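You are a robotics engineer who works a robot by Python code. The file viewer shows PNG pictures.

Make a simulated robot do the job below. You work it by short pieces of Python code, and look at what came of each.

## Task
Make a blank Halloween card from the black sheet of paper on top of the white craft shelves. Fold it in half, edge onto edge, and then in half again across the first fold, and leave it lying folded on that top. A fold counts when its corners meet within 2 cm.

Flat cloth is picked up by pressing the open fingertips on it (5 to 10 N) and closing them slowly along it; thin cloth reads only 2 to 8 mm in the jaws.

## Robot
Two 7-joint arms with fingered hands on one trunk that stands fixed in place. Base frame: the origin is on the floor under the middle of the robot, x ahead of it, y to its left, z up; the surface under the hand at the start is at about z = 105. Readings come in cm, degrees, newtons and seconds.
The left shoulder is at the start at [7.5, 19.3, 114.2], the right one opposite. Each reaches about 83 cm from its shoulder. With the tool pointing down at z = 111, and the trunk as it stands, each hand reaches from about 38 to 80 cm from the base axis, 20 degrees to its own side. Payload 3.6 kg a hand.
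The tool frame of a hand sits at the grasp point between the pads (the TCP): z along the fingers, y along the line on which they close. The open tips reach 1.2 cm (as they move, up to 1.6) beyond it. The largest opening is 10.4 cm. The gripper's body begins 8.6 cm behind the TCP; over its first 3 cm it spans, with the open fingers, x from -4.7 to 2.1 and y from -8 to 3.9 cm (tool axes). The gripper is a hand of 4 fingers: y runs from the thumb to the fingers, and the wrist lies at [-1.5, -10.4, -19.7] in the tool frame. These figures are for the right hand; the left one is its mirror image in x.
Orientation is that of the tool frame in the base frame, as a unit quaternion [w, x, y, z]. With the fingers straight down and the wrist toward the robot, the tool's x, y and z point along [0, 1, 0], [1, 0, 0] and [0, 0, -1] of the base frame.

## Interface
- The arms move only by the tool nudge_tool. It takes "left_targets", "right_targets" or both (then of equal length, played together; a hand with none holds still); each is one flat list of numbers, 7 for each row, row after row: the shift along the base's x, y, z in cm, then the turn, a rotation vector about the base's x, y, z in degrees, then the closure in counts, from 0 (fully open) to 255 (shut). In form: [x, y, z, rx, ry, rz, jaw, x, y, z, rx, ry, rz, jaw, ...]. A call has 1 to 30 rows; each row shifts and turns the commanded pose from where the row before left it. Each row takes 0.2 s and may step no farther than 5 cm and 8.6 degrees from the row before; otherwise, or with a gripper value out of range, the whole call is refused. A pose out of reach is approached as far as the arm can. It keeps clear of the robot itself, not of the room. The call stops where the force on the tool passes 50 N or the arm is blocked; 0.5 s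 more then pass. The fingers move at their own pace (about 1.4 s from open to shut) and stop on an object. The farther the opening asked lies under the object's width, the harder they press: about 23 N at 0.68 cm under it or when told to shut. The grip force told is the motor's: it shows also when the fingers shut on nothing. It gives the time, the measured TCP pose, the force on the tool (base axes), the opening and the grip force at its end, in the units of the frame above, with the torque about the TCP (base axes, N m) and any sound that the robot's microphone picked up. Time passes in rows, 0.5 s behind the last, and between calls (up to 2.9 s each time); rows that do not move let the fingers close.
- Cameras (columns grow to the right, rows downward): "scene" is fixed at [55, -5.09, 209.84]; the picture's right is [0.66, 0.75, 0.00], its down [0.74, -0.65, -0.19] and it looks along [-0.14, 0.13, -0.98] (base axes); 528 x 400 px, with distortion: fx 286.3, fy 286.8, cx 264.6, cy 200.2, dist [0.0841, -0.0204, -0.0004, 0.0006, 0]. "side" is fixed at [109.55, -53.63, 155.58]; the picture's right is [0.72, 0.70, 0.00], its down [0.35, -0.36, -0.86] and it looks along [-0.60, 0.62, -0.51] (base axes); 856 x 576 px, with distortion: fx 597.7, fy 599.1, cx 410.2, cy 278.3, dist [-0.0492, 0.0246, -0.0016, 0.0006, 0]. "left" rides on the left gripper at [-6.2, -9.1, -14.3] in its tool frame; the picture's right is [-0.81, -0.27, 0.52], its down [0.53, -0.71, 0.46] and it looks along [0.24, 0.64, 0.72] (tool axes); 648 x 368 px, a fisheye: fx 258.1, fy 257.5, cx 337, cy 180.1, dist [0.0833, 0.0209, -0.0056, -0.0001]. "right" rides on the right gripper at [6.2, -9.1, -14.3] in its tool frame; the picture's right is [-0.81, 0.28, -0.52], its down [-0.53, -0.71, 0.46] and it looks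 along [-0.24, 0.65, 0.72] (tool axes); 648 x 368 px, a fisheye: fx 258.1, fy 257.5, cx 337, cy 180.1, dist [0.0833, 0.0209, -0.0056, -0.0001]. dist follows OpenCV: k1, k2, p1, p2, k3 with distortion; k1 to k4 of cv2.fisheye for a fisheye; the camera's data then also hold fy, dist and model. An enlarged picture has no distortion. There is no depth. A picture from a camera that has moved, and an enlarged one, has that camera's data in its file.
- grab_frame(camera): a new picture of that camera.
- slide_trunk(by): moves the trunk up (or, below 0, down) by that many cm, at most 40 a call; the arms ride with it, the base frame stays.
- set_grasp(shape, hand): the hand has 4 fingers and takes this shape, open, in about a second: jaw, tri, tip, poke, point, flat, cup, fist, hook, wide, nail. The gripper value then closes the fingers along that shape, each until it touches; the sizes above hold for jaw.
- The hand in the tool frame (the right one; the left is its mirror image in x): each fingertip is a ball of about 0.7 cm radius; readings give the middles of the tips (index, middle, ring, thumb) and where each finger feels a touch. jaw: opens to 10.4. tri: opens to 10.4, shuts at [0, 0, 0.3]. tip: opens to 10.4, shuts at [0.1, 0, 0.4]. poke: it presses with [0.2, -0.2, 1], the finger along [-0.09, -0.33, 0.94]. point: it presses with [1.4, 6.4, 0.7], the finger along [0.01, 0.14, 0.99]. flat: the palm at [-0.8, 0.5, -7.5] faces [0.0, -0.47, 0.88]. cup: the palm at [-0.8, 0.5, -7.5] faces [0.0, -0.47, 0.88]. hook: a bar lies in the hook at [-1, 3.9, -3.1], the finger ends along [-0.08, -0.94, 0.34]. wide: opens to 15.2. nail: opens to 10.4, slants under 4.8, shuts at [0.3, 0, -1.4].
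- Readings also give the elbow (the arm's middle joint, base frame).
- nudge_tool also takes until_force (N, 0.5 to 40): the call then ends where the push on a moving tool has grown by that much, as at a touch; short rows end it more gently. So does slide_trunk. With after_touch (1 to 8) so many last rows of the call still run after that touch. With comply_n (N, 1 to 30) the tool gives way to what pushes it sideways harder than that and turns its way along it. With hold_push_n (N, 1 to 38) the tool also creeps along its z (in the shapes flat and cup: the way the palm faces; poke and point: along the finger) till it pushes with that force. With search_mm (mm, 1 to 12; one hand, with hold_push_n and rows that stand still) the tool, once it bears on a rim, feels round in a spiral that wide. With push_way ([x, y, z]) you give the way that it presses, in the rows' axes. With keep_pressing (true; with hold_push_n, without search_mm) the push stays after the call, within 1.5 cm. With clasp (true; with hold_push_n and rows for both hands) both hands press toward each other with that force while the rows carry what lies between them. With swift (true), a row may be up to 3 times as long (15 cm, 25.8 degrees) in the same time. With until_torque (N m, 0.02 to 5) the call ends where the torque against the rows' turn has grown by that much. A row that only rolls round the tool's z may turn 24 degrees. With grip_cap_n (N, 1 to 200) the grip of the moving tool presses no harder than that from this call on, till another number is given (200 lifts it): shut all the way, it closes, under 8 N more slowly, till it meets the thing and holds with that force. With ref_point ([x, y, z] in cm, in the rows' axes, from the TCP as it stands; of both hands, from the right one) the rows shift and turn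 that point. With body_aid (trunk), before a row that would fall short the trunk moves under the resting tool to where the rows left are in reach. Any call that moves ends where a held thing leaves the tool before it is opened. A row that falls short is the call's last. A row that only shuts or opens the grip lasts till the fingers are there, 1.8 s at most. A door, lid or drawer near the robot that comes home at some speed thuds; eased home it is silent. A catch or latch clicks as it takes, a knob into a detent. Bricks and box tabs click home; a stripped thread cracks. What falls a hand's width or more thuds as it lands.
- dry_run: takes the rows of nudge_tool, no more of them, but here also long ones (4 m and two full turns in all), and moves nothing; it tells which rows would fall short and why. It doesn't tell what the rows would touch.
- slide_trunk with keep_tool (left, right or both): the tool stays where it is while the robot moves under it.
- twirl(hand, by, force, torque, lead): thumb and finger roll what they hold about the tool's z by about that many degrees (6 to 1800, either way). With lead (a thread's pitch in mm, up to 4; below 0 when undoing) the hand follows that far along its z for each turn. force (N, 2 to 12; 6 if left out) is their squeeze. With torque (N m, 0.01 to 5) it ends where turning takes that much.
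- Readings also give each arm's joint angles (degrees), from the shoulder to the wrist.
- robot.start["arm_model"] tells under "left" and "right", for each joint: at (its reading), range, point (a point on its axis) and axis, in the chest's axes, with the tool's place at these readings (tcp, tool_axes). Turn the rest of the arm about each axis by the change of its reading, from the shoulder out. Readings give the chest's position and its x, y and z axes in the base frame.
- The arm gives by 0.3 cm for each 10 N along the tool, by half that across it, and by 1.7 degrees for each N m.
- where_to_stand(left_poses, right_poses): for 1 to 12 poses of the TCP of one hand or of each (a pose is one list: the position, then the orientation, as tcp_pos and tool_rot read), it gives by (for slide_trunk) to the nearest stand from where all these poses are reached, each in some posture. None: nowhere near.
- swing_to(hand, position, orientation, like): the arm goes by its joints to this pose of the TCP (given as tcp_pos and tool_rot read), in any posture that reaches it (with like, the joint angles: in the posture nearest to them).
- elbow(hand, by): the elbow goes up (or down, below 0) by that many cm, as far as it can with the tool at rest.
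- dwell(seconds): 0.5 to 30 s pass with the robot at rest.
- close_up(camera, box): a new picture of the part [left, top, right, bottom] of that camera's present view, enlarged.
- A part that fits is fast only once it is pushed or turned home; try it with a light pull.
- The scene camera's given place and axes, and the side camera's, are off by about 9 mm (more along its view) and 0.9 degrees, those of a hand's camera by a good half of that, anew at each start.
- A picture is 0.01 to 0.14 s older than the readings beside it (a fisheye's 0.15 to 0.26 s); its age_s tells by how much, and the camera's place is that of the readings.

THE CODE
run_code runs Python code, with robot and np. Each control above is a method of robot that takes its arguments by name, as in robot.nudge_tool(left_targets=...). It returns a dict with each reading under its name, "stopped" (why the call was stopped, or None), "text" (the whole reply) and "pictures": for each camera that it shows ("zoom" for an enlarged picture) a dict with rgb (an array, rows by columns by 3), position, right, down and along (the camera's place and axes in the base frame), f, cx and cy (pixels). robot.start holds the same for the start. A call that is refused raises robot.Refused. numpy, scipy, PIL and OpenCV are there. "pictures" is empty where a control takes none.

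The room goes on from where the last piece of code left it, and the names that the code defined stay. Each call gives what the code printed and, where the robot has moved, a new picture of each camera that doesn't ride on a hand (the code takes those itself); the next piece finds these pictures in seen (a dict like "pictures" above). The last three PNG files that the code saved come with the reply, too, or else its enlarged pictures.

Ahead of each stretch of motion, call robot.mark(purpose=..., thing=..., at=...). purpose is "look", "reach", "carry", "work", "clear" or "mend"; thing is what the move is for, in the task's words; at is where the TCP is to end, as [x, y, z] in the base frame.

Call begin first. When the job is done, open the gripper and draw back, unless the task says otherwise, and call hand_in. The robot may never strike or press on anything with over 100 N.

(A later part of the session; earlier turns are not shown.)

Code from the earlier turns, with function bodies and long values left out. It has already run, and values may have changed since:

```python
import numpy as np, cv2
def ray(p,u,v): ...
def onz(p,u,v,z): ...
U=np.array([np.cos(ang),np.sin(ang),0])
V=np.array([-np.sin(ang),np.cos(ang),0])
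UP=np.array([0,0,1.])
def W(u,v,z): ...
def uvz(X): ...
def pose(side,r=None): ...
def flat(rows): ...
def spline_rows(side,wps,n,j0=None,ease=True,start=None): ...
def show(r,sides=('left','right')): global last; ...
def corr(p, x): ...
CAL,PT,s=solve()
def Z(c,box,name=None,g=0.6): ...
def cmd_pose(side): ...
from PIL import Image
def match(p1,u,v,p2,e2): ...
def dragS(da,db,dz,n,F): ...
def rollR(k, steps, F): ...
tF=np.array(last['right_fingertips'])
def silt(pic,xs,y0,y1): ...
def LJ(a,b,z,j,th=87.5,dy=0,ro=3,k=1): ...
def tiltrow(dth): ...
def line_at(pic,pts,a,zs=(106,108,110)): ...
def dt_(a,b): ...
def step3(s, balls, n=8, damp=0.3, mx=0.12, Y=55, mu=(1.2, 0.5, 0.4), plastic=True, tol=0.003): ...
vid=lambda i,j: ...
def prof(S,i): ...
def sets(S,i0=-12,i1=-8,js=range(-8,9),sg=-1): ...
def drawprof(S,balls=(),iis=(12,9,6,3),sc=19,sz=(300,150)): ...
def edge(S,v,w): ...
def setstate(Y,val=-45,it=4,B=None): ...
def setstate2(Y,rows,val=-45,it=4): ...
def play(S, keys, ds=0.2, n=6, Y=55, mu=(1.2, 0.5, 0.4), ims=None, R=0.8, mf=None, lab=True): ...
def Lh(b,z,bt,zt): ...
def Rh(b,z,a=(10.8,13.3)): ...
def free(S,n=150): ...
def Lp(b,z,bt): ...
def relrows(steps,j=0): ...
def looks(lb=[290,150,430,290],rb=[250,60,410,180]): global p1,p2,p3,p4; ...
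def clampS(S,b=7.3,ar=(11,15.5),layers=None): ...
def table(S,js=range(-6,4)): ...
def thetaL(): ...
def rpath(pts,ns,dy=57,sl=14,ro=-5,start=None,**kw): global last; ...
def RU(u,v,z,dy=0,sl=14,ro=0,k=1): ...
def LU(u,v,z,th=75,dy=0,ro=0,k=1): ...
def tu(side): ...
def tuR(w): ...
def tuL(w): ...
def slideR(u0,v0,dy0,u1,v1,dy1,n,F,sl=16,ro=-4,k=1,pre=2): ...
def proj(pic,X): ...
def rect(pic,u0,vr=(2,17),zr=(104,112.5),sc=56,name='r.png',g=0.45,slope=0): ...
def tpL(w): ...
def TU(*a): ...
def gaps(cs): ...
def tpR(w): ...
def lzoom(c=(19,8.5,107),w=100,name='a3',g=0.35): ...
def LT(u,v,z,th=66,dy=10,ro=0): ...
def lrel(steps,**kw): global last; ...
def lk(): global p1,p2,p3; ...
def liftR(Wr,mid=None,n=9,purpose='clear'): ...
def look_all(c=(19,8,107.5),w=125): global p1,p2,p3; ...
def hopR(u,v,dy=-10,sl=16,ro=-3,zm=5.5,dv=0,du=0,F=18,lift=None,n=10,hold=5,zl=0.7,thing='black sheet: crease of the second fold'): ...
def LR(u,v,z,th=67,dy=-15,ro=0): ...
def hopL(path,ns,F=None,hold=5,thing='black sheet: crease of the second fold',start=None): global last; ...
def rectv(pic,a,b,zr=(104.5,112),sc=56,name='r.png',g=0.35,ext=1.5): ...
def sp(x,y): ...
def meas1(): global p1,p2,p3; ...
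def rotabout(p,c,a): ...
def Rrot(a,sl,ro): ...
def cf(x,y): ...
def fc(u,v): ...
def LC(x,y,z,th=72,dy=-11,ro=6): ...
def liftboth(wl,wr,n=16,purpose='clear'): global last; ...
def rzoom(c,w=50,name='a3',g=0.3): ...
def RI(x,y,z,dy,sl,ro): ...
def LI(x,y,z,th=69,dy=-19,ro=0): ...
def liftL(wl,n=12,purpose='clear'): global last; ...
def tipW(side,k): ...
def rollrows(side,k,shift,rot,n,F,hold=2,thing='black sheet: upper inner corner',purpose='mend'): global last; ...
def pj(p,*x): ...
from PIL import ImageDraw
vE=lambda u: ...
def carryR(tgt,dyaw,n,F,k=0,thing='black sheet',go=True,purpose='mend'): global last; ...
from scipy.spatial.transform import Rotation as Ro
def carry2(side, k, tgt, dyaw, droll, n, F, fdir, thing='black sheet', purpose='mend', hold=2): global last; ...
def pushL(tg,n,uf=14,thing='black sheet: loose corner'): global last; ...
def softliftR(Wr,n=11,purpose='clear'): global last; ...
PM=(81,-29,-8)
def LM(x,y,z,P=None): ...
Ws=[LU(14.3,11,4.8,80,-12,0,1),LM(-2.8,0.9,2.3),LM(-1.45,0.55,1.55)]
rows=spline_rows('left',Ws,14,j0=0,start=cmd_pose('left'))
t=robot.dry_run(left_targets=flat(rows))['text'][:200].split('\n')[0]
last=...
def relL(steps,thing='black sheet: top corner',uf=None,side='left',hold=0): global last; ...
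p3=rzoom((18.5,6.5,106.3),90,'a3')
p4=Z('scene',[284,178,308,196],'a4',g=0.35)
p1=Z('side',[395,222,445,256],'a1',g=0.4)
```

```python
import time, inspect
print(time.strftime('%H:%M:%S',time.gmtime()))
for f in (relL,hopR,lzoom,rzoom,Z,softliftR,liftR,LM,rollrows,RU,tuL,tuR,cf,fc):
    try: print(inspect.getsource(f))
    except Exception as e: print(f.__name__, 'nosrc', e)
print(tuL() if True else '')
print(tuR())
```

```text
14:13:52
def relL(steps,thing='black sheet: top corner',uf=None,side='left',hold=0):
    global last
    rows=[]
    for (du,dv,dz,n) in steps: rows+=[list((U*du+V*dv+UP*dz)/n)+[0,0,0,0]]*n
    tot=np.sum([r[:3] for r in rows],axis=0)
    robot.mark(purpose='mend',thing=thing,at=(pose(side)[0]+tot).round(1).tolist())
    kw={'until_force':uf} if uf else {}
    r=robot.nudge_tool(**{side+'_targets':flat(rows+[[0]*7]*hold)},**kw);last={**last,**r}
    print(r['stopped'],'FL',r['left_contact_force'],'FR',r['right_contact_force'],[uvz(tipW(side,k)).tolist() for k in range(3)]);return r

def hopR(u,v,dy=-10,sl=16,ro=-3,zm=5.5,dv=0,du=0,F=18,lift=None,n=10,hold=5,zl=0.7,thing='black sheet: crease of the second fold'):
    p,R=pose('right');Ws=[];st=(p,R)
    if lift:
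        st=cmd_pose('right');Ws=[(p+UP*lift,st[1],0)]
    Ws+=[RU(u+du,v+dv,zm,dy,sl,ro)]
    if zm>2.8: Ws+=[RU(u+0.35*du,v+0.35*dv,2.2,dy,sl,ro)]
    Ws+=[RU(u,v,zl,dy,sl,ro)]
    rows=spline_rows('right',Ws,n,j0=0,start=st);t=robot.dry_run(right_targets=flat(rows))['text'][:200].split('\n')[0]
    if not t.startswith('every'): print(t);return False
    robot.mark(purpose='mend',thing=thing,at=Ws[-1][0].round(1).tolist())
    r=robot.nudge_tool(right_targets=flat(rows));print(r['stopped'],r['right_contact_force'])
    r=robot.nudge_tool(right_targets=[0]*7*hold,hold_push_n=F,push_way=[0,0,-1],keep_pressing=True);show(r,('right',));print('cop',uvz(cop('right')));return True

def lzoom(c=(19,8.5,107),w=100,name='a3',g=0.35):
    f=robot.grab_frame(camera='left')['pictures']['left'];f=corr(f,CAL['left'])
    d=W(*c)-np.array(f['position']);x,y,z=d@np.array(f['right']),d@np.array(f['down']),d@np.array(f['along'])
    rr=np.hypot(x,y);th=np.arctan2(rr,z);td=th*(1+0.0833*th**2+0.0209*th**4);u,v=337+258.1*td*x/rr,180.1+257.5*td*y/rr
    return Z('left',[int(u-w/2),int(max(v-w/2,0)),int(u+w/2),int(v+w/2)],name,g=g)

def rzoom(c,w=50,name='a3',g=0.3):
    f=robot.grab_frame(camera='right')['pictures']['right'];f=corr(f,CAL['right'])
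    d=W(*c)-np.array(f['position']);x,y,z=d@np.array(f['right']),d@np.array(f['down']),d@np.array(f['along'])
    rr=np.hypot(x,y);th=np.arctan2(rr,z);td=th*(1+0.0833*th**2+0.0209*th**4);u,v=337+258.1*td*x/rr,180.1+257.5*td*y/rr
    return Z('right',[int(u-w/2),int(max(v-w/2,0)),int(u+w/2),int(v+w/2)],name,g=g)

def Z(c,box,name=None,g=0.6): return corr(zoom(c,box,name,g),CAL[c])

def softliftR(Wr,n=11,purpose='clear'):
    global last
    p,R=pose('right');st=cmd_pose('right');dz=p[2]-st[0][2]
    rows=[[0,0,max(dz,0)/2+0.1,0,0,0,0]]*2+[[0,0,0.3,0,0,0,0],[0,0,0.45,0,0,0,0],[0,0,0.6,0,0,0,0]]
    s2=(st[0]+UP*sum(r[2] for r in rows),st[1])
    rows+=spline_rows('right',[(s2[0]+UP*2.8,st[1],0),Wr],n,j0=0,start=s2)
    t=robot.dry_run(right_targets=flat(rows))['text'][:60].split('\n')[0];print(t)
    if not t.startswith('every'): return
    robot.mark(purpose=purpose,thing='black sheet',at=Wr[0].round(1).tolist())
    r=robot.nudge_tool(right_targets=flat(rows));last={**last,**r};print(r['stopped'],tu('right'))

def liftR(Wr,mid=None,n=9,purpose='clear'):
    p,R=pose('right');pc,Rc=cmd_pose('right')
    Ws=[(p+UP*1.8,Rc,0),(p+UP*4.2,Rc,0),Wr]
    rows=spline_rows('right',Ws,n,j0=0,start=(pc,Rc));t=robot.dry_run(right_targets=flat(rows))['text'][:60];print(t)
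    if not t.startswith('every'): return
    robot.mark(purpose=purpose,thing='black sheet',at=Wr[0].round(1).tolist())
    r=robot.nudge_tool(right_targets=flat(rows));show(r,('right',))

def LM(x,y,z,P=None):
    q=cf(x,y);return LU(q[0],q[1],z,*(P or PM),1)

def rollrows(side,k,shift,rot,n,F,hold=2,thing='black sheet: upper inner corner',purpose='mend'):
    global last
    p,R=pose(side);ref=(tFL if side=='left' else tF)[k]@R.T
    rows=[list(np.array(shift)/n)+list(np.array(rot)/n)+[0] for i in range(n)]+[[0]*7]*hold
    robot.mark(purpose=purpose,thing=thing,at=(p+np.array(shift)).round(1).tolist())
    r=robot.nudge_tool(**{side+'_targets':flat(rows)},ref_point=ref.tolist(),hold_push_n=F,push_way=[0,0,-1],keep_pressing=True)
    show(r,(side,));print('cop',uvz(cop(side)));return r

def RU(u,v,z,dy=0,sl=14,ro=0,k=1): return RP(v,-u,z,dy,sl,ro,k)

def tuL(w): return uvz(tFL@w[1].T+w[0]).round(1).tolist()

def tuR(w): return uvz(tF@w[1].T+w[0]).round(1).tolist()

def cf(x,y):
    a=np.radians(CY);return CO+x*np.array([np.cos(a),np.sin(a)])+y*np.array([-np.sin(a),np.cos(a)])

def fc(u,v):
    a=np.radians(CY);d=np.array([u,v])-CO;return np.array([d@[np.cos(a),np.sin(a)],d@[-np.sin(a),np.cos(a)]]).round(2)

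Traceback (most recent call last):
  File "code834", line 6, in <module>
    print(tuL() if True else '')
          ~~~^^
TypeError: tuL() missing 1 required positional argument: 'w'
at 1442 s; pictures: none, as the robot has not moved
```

```python
print(tu('left'),tu('right'))
pa=lzoom((18.6,6.6,106.5),60,'a1')
pb=rzoom((18.6,6.6,106.5),60,'a2')
f=robot.grab_frame(camera='side')['pictures']['side'];f=corr(f,CAL['side'])
d=W(18.6,6.6,106.5)-np.array(f['position']);x,y,z=d@np.array(f['right']),d@np.array(f['down']),d@np.array(f['along'])
u,v=410.2+597.7*x/z,278.3+599.1*y/z;print(u,v)
pc=Z('side',[int(u-45),int(v-35),int(u+45),int(v+25)],'a3',g=0.45)
```

```text
[[16.7, 5.3, 106.4], [18.8, 7.0, 106.2], [19.1, 9.2, 106.8], [11.6, 4.7, 107.9]] [[27.0, 12.4, 106.0], [29.5, 13.2, 105.7], [31.5, 11.8, 105.9], [23.7, 8.5, 107.6]]
422.0507539996675 243.5861463783165
at 1442 s; pictures: a1.png, a2.png, a3.png
```

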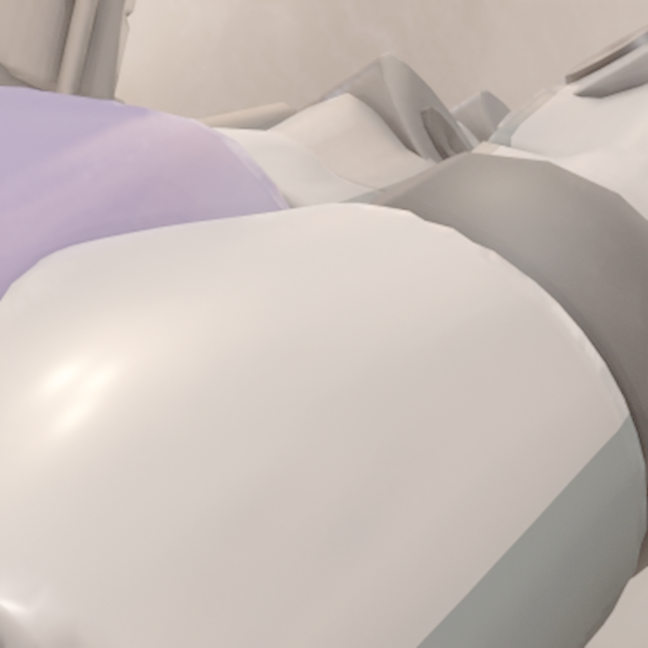

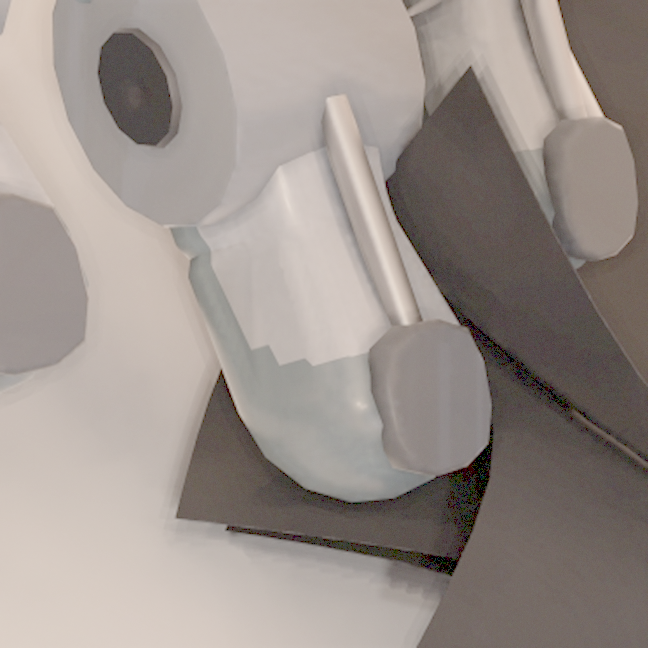

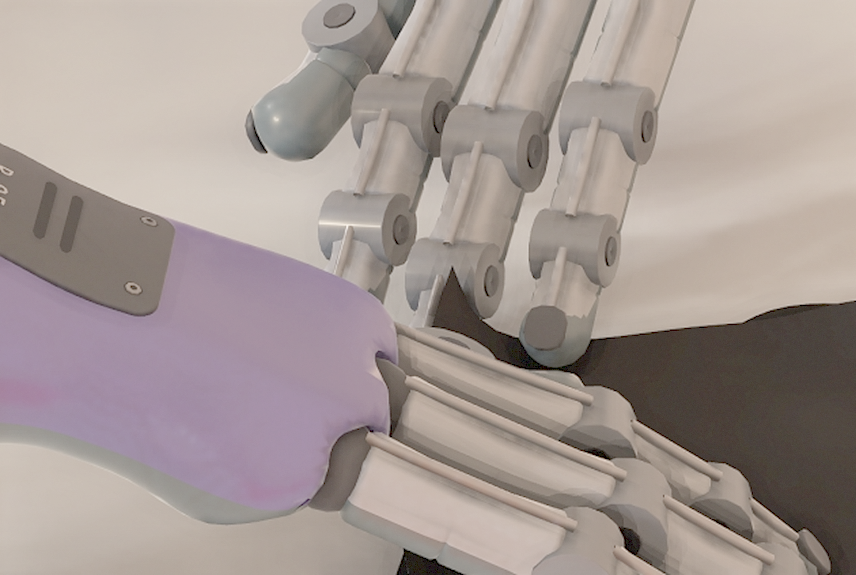

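```python
print('D',TU((pb,472,68),(pc,453,267)))
print('B',uvz(onz(pb,177,517,105.3)) , 'C', uvz(onz(pb,227,529,105.1)))
pd=rzoom((19.5,7.5,106.5),110,'a1')
f=robot.grab_frame(camera='scene')['pictures']['scene'];f=corr(f,CAL['scene'])
d=W(19,7,106.5)-np.array(f['position']);x,y,z=d@np.array(f['right']),d@np.array(f['down']),d@np.array(f['along'])
u,v=264.6+286.3*x/z,200.2+286.8*y/z;print(u,v)
pe=Z('scene',[int(u-20),int(v-20),int(u+20),int(v+20)],'a2',g=0.45)
print(uvz(pb['position']))
```

```text
D (array([ 18.6 ,   7.08, 108.12]), array([0.08, 0.08]))
B [ 18.16   5.94 105.3 ] C [ 18.4    6.38 105.1 ]
296.02274041264303 189.90301694758318
[ 19.5   -6.99 114.03]
at 1442 s; pictures: a1.png, a2.png
```

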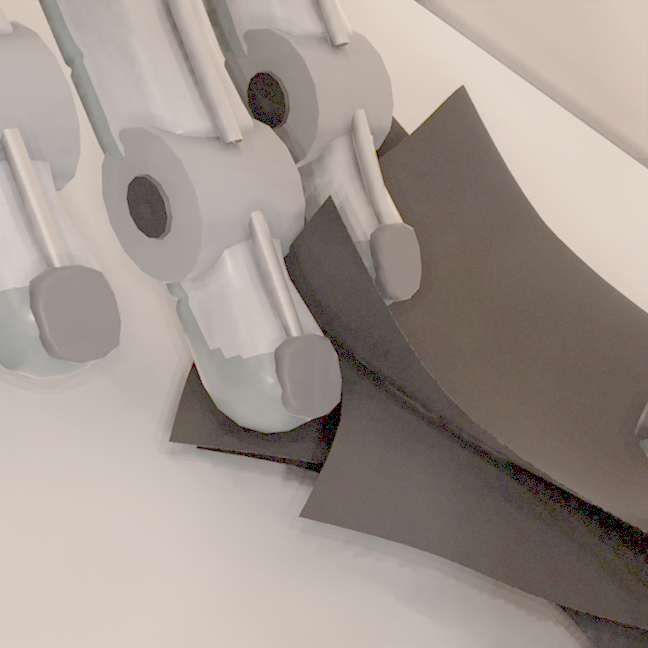

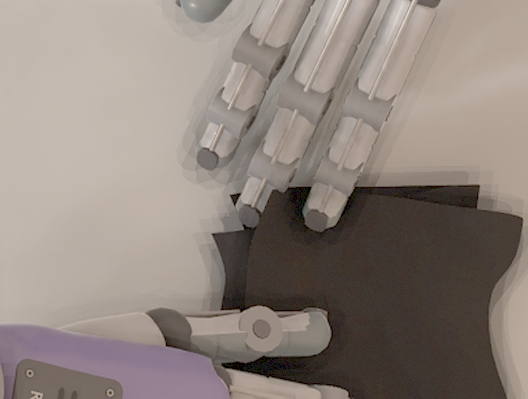

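```python
pc2=Z('side',[412,226,452,256],'a3',g=0.4)
print(pc2['rgb'].shape)
def onu(p,x,y,u0):
    o,d=ray(p,x,y);o=np.array(o);d=np.array(d)
    t=((W(u0,0,0)-o)@U)/(d@U);return uvz(o+t*d).round(2)
for xy in [(453,267),(466,293),(480,315),(500,332),(520,345),(600,340),(700,328)]:
    print(xy,onu(pc,*xy,18.55))
print('mid nail?',onu(pc,545,327,19.1))
```

```text
(575, 856, 3)
(453, 267) [ 18.55   7.06 108.01]
(466, 293) [ 18.55   7.31 107.45]
(480, 315) [ 18.55   7.59 106.98]
(500, 332) [ 18.55   7.98 106.6 ]
(520, 345) [ 18.55   8.37 106.31]
(600, 340) [ 18.55   9.9  106.37]
(700, 328) [ 18.55  11.82 106.56]
mid nail? [ 19.1    8.78 106.96]
at 1442 s; pictures: a3.png
```

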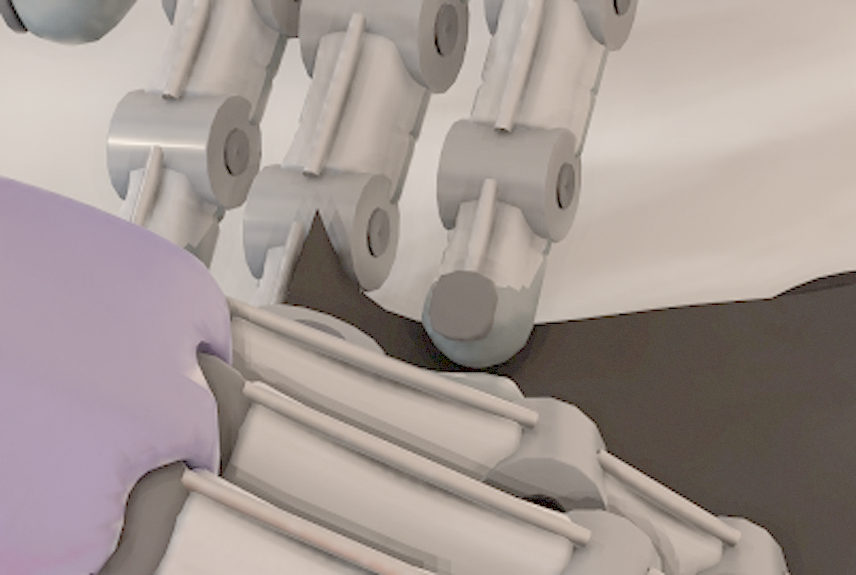

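```python
def relrot(side,k,steps,fdir,thing='black sheet: top corner',uf=None,dry=False,hold=0):
    # steps: (du,dv,dz,roll,n) of fingertip k; roll about horizontal direction fdir
    global last
    p,R=pose(side);ref=tipW(side,k)-p
    ax=U*np.cos(np.radians(fdir))+V*np.sin(np.radians(fdir));rows=[]
    for (du,dv,dz,ro,n) in steps: rows+=[list((U*du+V*dv+UP*dz)/n)+list(ax*ro/n)+[0]]*n
    rows+=[[0]*7]*hold
    tot=np.sum([r[:3] for r in rows],axis=0);Rt=Ro.from_rotvec(np.radians(np.sum([r[3:6] for r in rows],axis=0)))
    end=p+ref+tot-Rt.apply(ref);print('end tips',(tuR if side=='right' else tuL)((end,Rt.as_matrix()@R)))
    t=robot.dry_run(**{side+'_targets':flat(rows)},ref_point=ref.tolist())['text'][:300].split('\n')[0]
    if not t.startswith('every') or dry: print(t);return
    robot.mark(purpose='mend',thing=thing,at=end.round(1).tolist())
    kw={'until_force':uf} if uf else {}
    r=robot.nudge_tool(**{side+'_targets':flat(rows)},ref_point=ref.tolist(),**kw);last={**last,**r}
    print(r['stopped'],'FL',r['left_contact_force'],'FR',r['right_contact_force'],[uvz(tipW(side,k)).round(2).tolist() for k in range(3)]);return r
r=relrot('left',1,[(-0.2,0,0.3,4,1),(-0.1,0.05,0.4,5,2),(0.55,0.15,0,0,2),(-0.55,0.35,0,0,2),(0.45,0.25,0,0,2)],-29)
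pb=rzoom((18.6,7,107),70,'a2')
pc2=Z('side',[412,226,452,256],'a3',g=0.4)
```

```text
end tips [[16.8, 6.3, 106.7], [18.8, 7.8, 106.9], [18.9, 9.9, 107.8], [11.6, 5.4, 107.7]]
None FL [-1.4, 0.9, 0.1] FR [1.2, 1.2, 8.8] [[16.57, 5.99, 106.62], [18.44, 7.52, 106.7], [18.89, 9.76, 107.8]]
at 1445 s; pictures: scene, side, a2.png, a3.png
```

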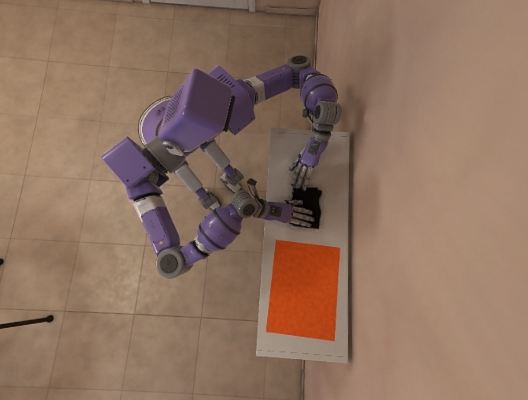

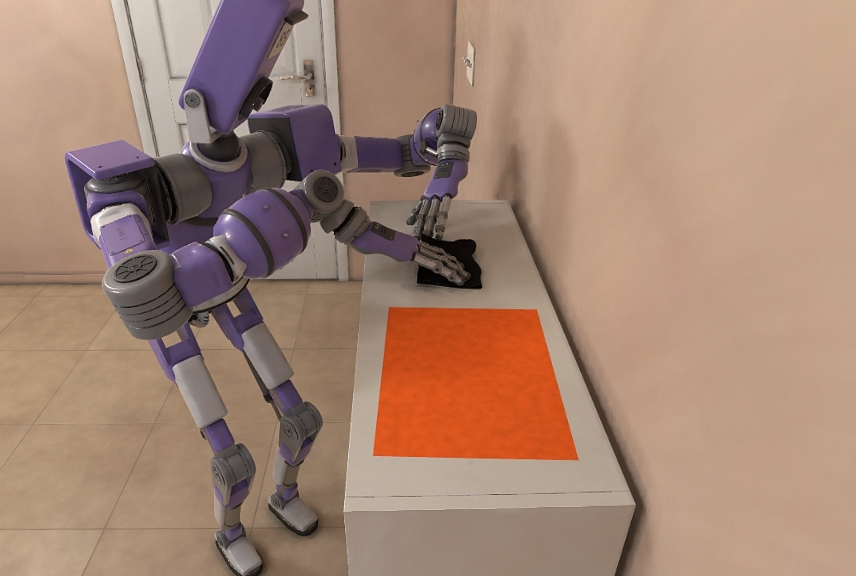

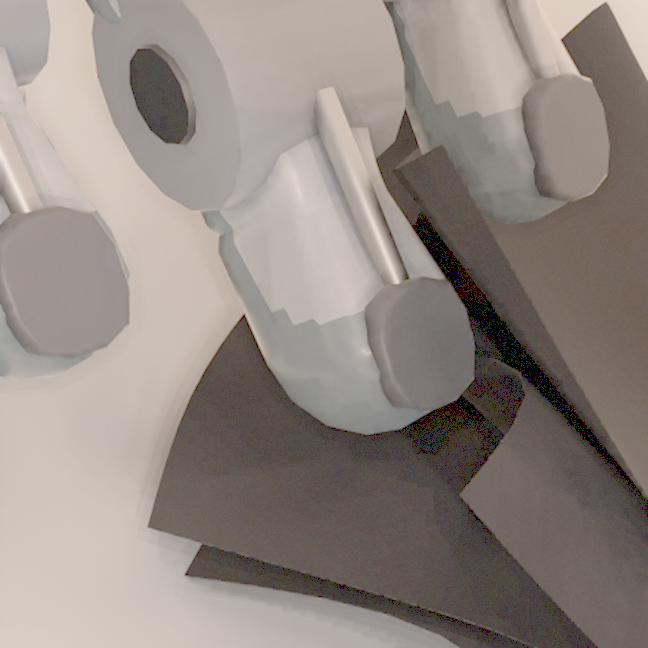

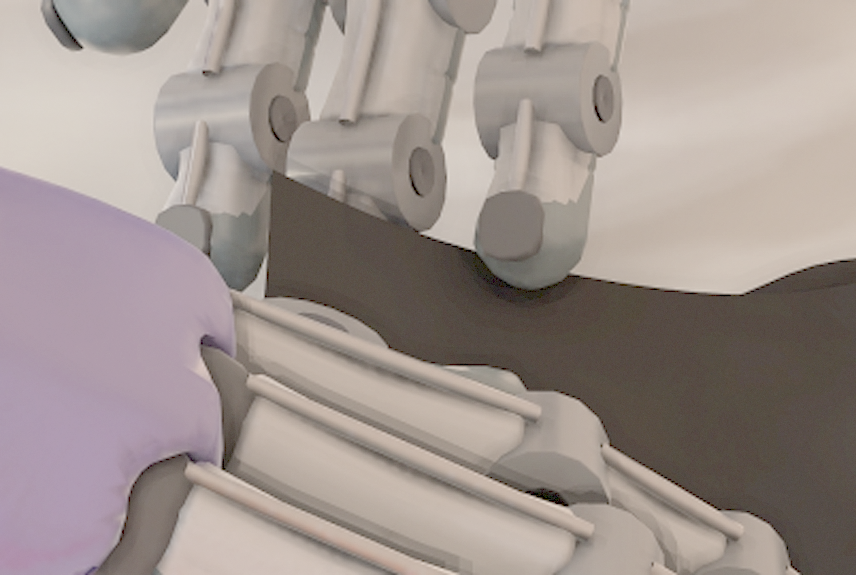

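```python
pb=rzoom((18.6,7,107),70,'a2')
pc2=Z('side',[412,226,452,256],'a3',g=0.4)
pe=Z('scene',[276,170,316,210],'a1',g=0.45)
print([uvz(tipW('left',k)).round(2).tolist() for k in range(3)])
for xy in [(273,172),(330,195),(420,232),(475,252),(600,278),(745,295)]:
    print(xy,onu(pc2,*xy,18.5))
print(TU((pb,443,147),(pc2,273,172)))
```

```text
[[16.57, 5.99, 106.62], [18.44, 7.52, 106.7], [18.89, 9.76, 107.8]]
(273, 172) [ 18.5    6.51 108.52]
(330, 195) [ 18.5    7.2  108.19]
(420, 232) [ 18.5    8.3  107.66]
(475, 252) [ 18.5    8.98 107.37]
(600, 278) [ 18.5   10.52 106.97]
(745, 295) [ 18.5   12.31 106.68]
(array([ 18.69,   6.52, 108.73]), array([0.11, 0.11]))
at 1445 s; pictures: a2.png, a3.png, a1.png
```

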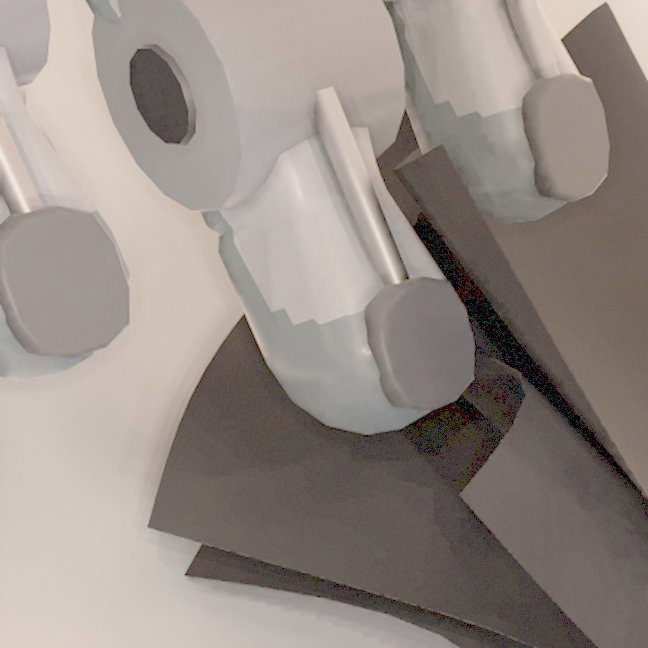

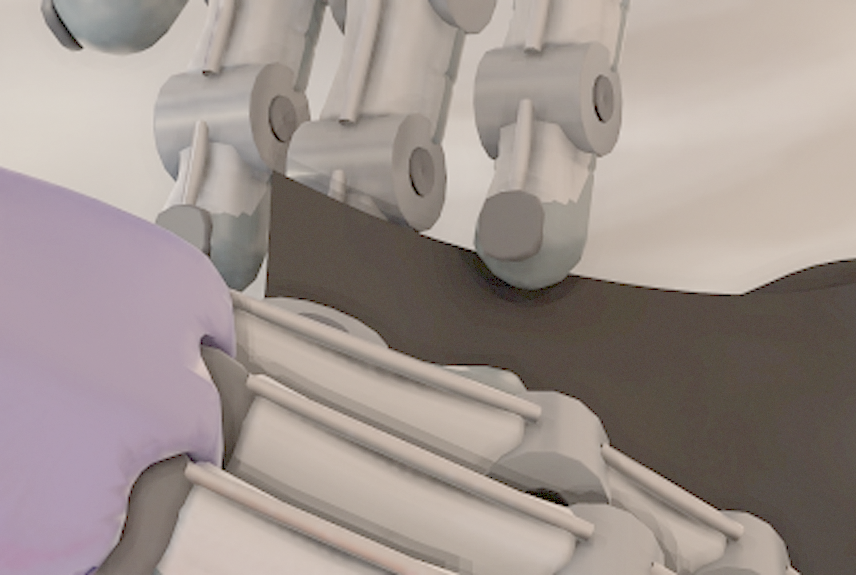

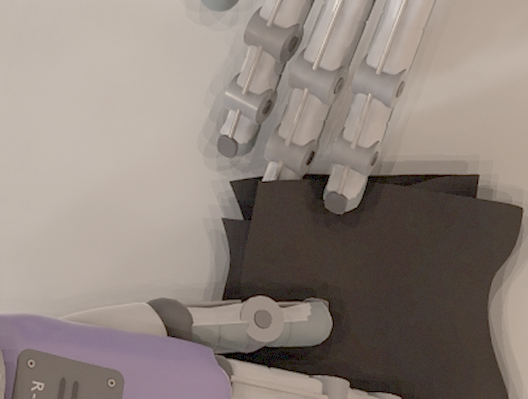

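```python
print('ring nail',TU((pb,565,135),(pc2,511,225),(pe,336,203)))
print('index nail',TU((pb,62,280),(pc2,185,232),(pe,228,146)))
print('D',TU((pb,443,147),(pc2,273,172),(pe,259,181)))
print('B',TU((pb,149,526),(pe,230,181)))
print('A',TU((pb,461,493),(pe,221,218)))
print('C',uvz(onz(pb,186,575,105.05)))
def pj(p,X):
    d=np.array(X)-np.array(p['position']);z=d@np.array(p['along'])
    return np.array([p['cx']+p['f']*(d@np.array(p['right']))/z,p['cy']+p['f']*(d@np.array(p['down']))/z]).round(0)
for k in range(3): print(k,pj(pb,tipW('left',k)),pj(pc2,tipW('left',k)),pj(pe,tipW('left',k)))
for q in [(18.5,7,107),(19.5,7,107),(18.5,8,107),(18.5,7,108)]: print(q,pj(pb,W(*q)))
print(uvz(onz(pb,420,345,106.95)))
```

```text
ring nail (array([ 19.38,   9.35, 108.23]), array([0.15, 0.08, 0.11]))
index nail (array([ 17.1 ,   5.56, 107.09]), array([0.12, 0.04, 0.1 ]))
D (array([ 18.77,   6.53, 108.74]), array([0.15, 0.09, 0.1 ]))
B (array([ 18.07,   5.79, 105.66]), array([0.11, 0.11]))
A (array([ 19.82,   5.34, 107.35]), array([0.13, 0.13]))
C [ 18.26   6.4  105.05]
0 [ -2. 288.] [217. 244.] [238. 132.]
1 [330. 345.] [353. 303.] [280. 183.]
2 [504. 150.] [542. 233.] [345. 189.]
(18.5, 7, 107) [334. 343.]
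(19.5, 7, 107) [462. 420.]
(18.5, 8, 107) [368. 291.]
(18.5, 7, 108) [388. 221.]
[ 19.     7.78 106.95]
at 1445 s; pictures: none, as the robot has not moved
```

```python
from PIL import Image
ims=[]
for i in range(6):
    q=rzoom((19.4,7.3,107.2),44,'tmp',g=1.0);ims.append(q['rgb'].astype(float))
m=np.mean(ims,axis=0)/255
Image.fromarray((np.clip(m,0,1)**0.3*255).astype('uint8')).save('a1.png')
ims=[]
for i in range(4):
    q2=rzoom((23,9,106.5),200,'tmp',g=1.0);ims.append(q2['rgb'].astype(float))
m=np.mean(ims,axis=0)/255
Image.fromarray((np.clip(m,0,1)**0.35*255).astype('uint8')).save('a2.png')
pl=Z('left',[0,0,648,368],'a3',g=0.5)
```

```text
at 1445 s; pictures: tmp.png, a2.png, a3.png
```

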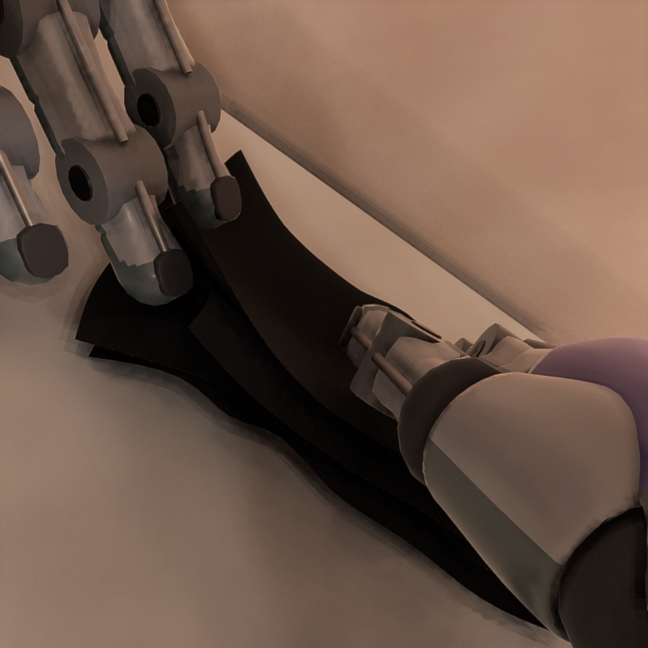

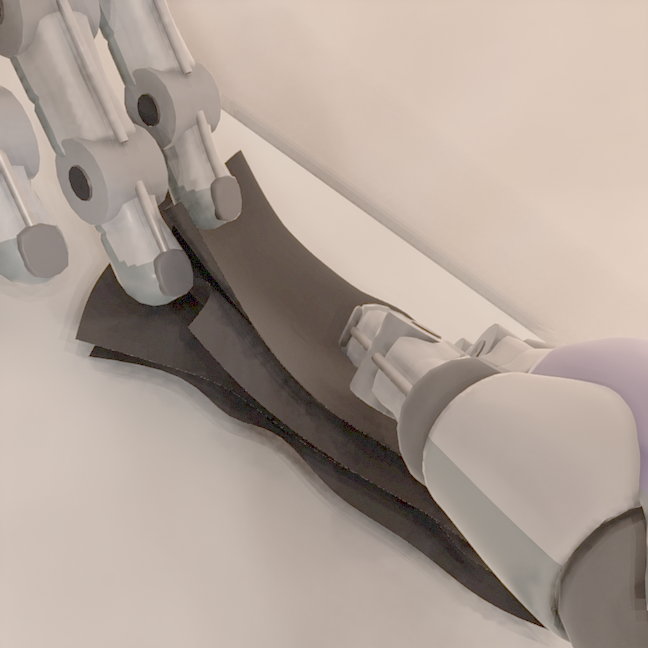

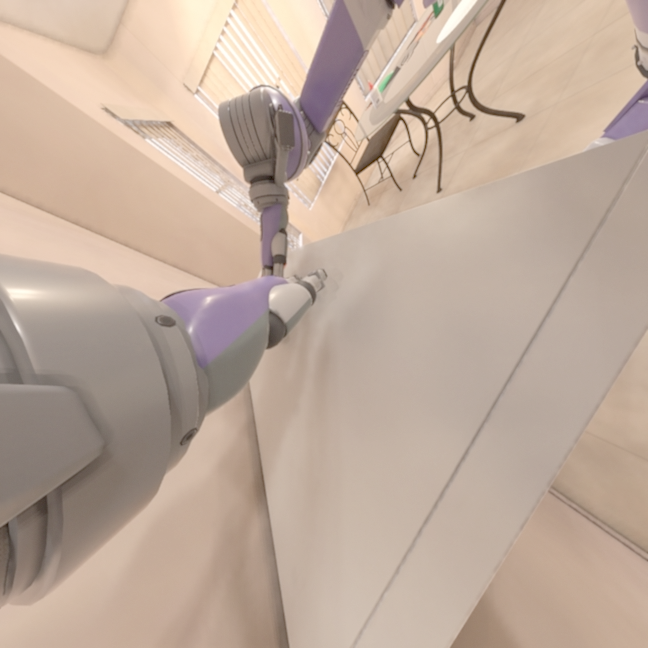

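View a1.png

```text
The path a1.png is not an absolute path, it should start with `/`. Maybe you meant /a1.png?
```

```python
ims=[]
for i in range(8):
    q=rzoom((19.4,7.3,107.2),44,'a1',g=1.0);ims.append(q['rgb'].astype(float))
m=np.mean(ims,axis=0)/255
Image.fromarray((np.clip(m*2.2,0,1)**0.45*255).astype('uint8')).save('a1.png')
```

```text
at 1445 s; pictures: a1.png
```

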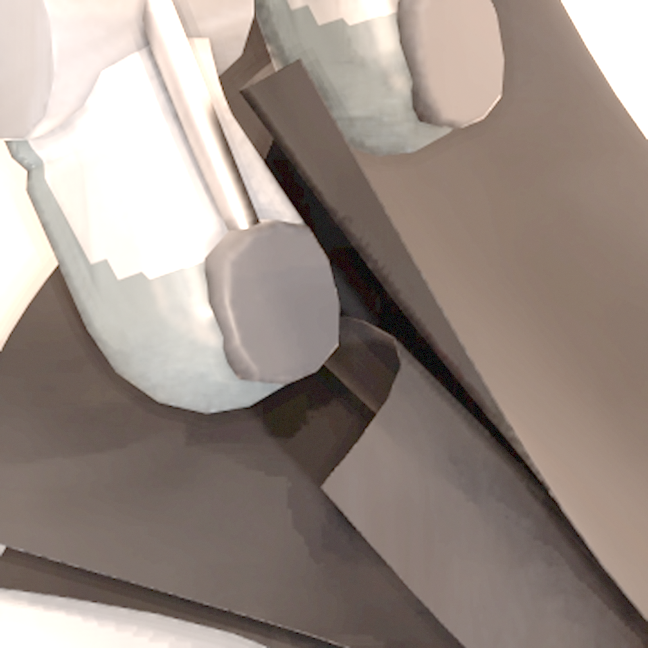

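```python
CO=np.array([18.45,6.2]);CY=-4
for dy,sl,ro in [(0,20,2),(0,20,20),(0,20,-20),(0,24,-22),(0,26,-26),(-8,24,-24),(8,24,-24),(0,24,22)]:
    w=RI(1.95,0.25,0.9,dy,sl,ro)
    t=uvz(tF@w[1].T+w[0]);cam=uvz(w[0]+w[1]@np.array([6.2,-9.1,-14.3]));wr=uvz(w[0]+w[1]@np.array([-1.5,-10.4,-19.7]))
    print((dy,sl,ro),[list(fc(*a[:2]))+[round(a[2],2)] for a in t.tolist()],cam.round(1),wr.round(1))
```

```text
(0, 20, 2) [[np.float64(1.95), np.float64(0.25), 105.9], [np.float64(4.23), np.float64(1.4), 105.35], [np.float64(6.46), np.float64(0.69), 105.72], [np.float64(-0.46), np.float64(-4.14), 107.7]] [ 15.5 -13.8 115.2] [ 23.4 -15.9 120.1]
(0, 20, 20) [[np.float64(1.95), np.float64(0.25), 105.9], [np.float64(4.08), np.float64(1.14), 104.67], [np.float64(6.23), np.float64(0.19), 104.41], [np.float64(-0.27), np.float64(-3.85), 108.47]] [ 16.3 -13.3 116.5] [ 25.  -16.4 119. ]
(0, 20, -20) [[np.float64(1.95), np.float64(0.25), 105.9], [np.float64(4.11), np.float64(1.7), 106.19], [np.float64(6.14), np.float64(1.25), 107.32], [np.float64(-0.33), np.float64(-4.49), 106.72]] [ 15.2 -14.5 113.3] [ 21.  -15.7 120.8]
(0, 24, -22) [[np.float64(1.95), np.float64(0.25), 105.9], [np.float64(4.08), np.float64(1.74), 106.17], [np.float64(6.07), np.float64(1.4), 107.4], [np.float64(-0.31), np.float64(-4.46), 106.96]] [ 15.2 -14.  114.6] [ 20.8 -14.6 122.3]
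(0, 26, -26) [[np.float64(1.95), np.float64(0.25), 105.9], [np.float64(4.01), np.float64(1.82), 106.26], [np.float64(5.93), np.float64(1.57), 107.63], [np.float64(-0.24), np.float64(-4.49), 106.96]] [ 15.2 -13.8 115. ] [ 20.3 -14.  123. ]
(-8, 24, -24) [[np.float64(1.95), np.float64(0.25), 105.9], [np.float64(4.24), np.float64(1.47), 106.24], [np.float64(6.13), np.float64(0.88), 107.53], [np.float64(-0.91), np.float64(-4.13), 106.88]] [ 12.4 -13.1 114.4] [ 17.6 -14.4 122.3]
(8, 24, -24) [[np.float64(1.95), np.float64(0.25), 105.9], [np.float64(3.81), np.float64(2.05), 106.24], [np.float64(5.8), np.float64(2.01), 107.53], [np.float64(0.41), np.float64(-4.75), 106.88]] [ 18.1 -14.6 114.4] [ 23.5 -14.4 122.3]
(0, 24, 22) [[np.float64(1.95), np.float64(0.25), 105.9], [np.float64(4.05), np.float64(1.02), 104.56], [np.float64(6.19), np.float64(0.03), 104.3], [np.float64(-0.25), np.float64(-3.62), 108.82]] [ 16.5 -12.5 118. ] [ 25.1 -15.5 120.4]
at 1445 s; pictures: none, as the robot has not moved
```

```python
r=relrot('left',1,[(0.1,0.05,-0.65,-2,3)],-29)
r=robot.nudge_tool(left_targets=[0]*7*6,hold_push_n=3,push_way=[0,0,-1],keep_pressing=True);show(r,('left',));print([uvz(tipW('left',k)).round(2).tolist() for k in range(3)])
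pb=rzoom((19.2,7,107),70,'a2')
pc2=Z('side',[412,226,452,256],'a3',g=0.4)
pe=Z('scene',[276,170,316,210],'a1',g=0.45)
```

```text
end tips [[16.6, 6.2, 106.1], [18.7, 7.7, 106.1], [18.8, 9.8, 107.0], [11.4, 5.4, 107.2]]
None FL [-1.4, 0.8, 1.4] FR [1.2, -0.3, 9.2] [[16.85, 6.1, 106.15], [18.88, 7.58, 106.3], [19.18, 9.89, 107.19]]
t 1447.6 stopped None
left tcp uvz [  9.65  12.33 102.55] F [-0.8, 0.2, 1.7] T [-0.16, -0.12, -0.11] gap 0.0 grip 0.0 q [40.0, 73.3, 13.5, 121.6, 106.3, -78.3, -44.0] elbow [-26.66   7.5  107.13]
   tips [[16.82, 5.94, 105.56], [18.85, 7.42, 105.71], [19.15, 9.74, 106.6], [11.62, 5.23, 106.6]]
  | left_mean force: [-1.22, 0.64, 1.06]
  | left_still pressing with: 3
  | left_touch: [[-1.33, 9.58, -1.9], -, -, -]
  | right_mean force: [1.47, 0.47, 8.99]
  | right_still pressing with: 9
  | left joints allow a turn about the tool's z of: [160.0, -50.0]
  | chest position: [5.55, -0.02, 115.78]
[[16.82, 5.94, 105.56], [18.85, 7.42, 105.71], [19.15, 9.74, 106.6]]
at 1448 s; pictures: scene, side, a2.png, a3.png, a1.png
```

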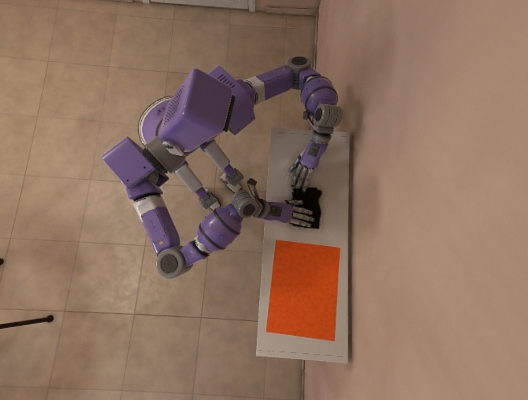

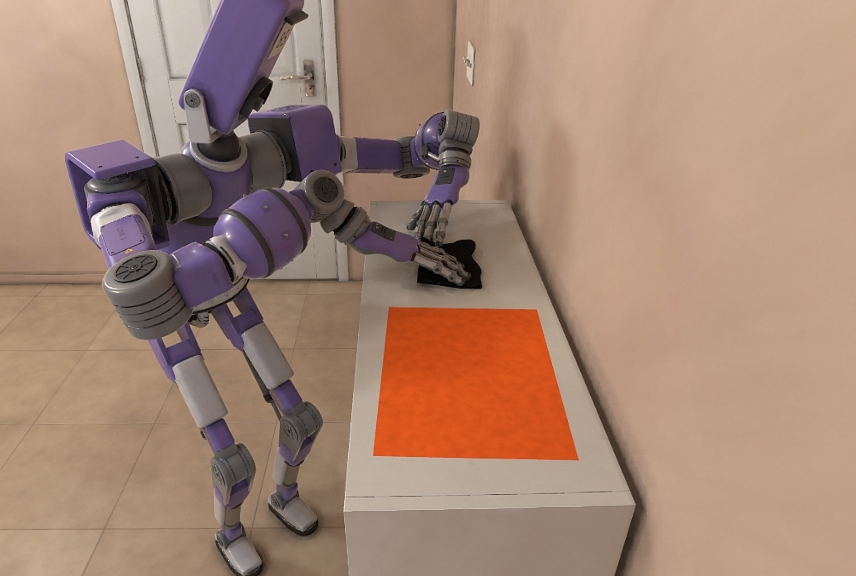

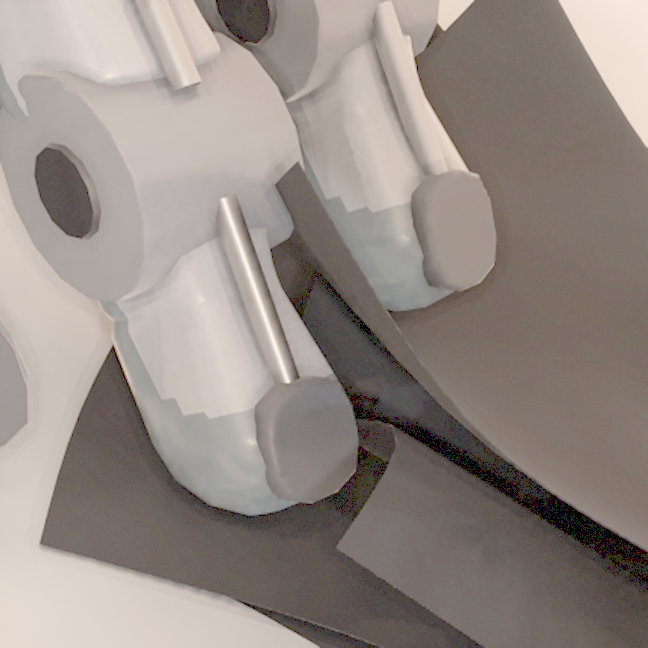

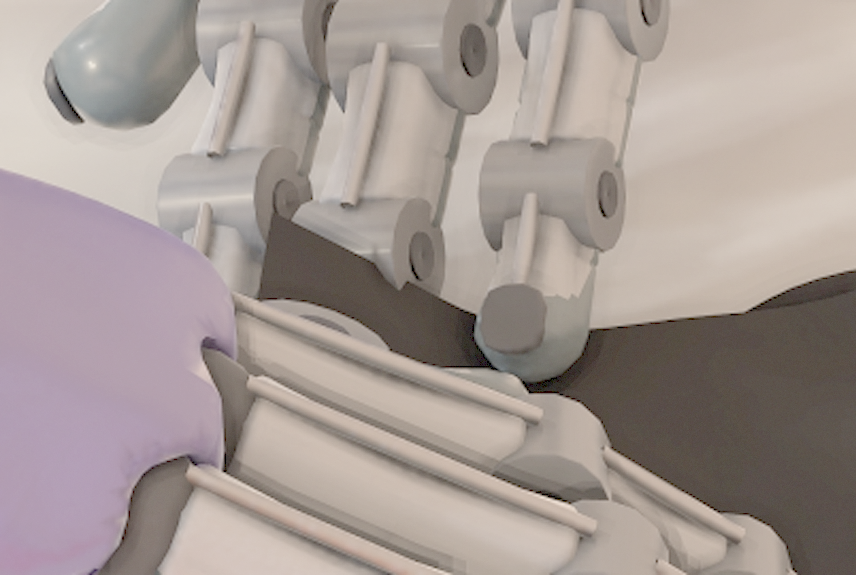

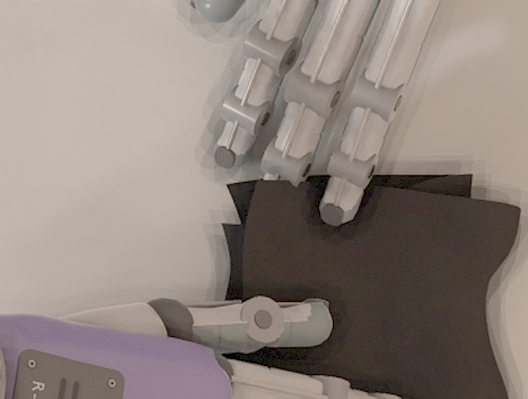

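```python
ax=U*np.cos(np.radians(-29))+V*np.sin(np.radians(-29))
r=rollrows('left',1,(0,0,0),ax*(-4.0),2,3,hold=3,thing='black sheet: lower corners')
pb=rzoom((19.2,7,107),70,'a2')
pc2=Z('side',[412,226,452,256],'a3',g=0.4)
pe=Z('scene',[276,170,316,210],'a1',g=0.45)
```

```text
t 1448.7 stopped None
left tcp uvz [  9.5   12.21 102.42] F [-2.5, 1.0, 2.6] T [-0.22, -0.14, -0.13] gap 9.6 grip 0.0 q [44.1, 75.3, 7.9, 119.1, 109.7, -78.4, -43.4] elbow [-26.6    8.1  108.09]
   tips [[16.85, 6.25, 105.54], [18.89, 7.57, 105.64], [19.15, 9.91, 106.31], [11.64, 5.39, 106.86]]
  | left_mean force: [-1.53, 0.41, 2.03]
  | left_still pressing with: 3
  | left_touch: [[-1.35, 9.5, -1.82], -, -, -]
  | right_mean force: [0.42, -0.15, 9.3]
  | right_still pressing with: 9
  | left joints allow a turn about the tool's z of: [160.0, -60.0]
  | chest position: [5.54, -0.03, 115.79]
cop [ 16.65   8.67 105.05]
at 1449 s; pictures: scene, side, a2.png, a3.png, a1.png
```

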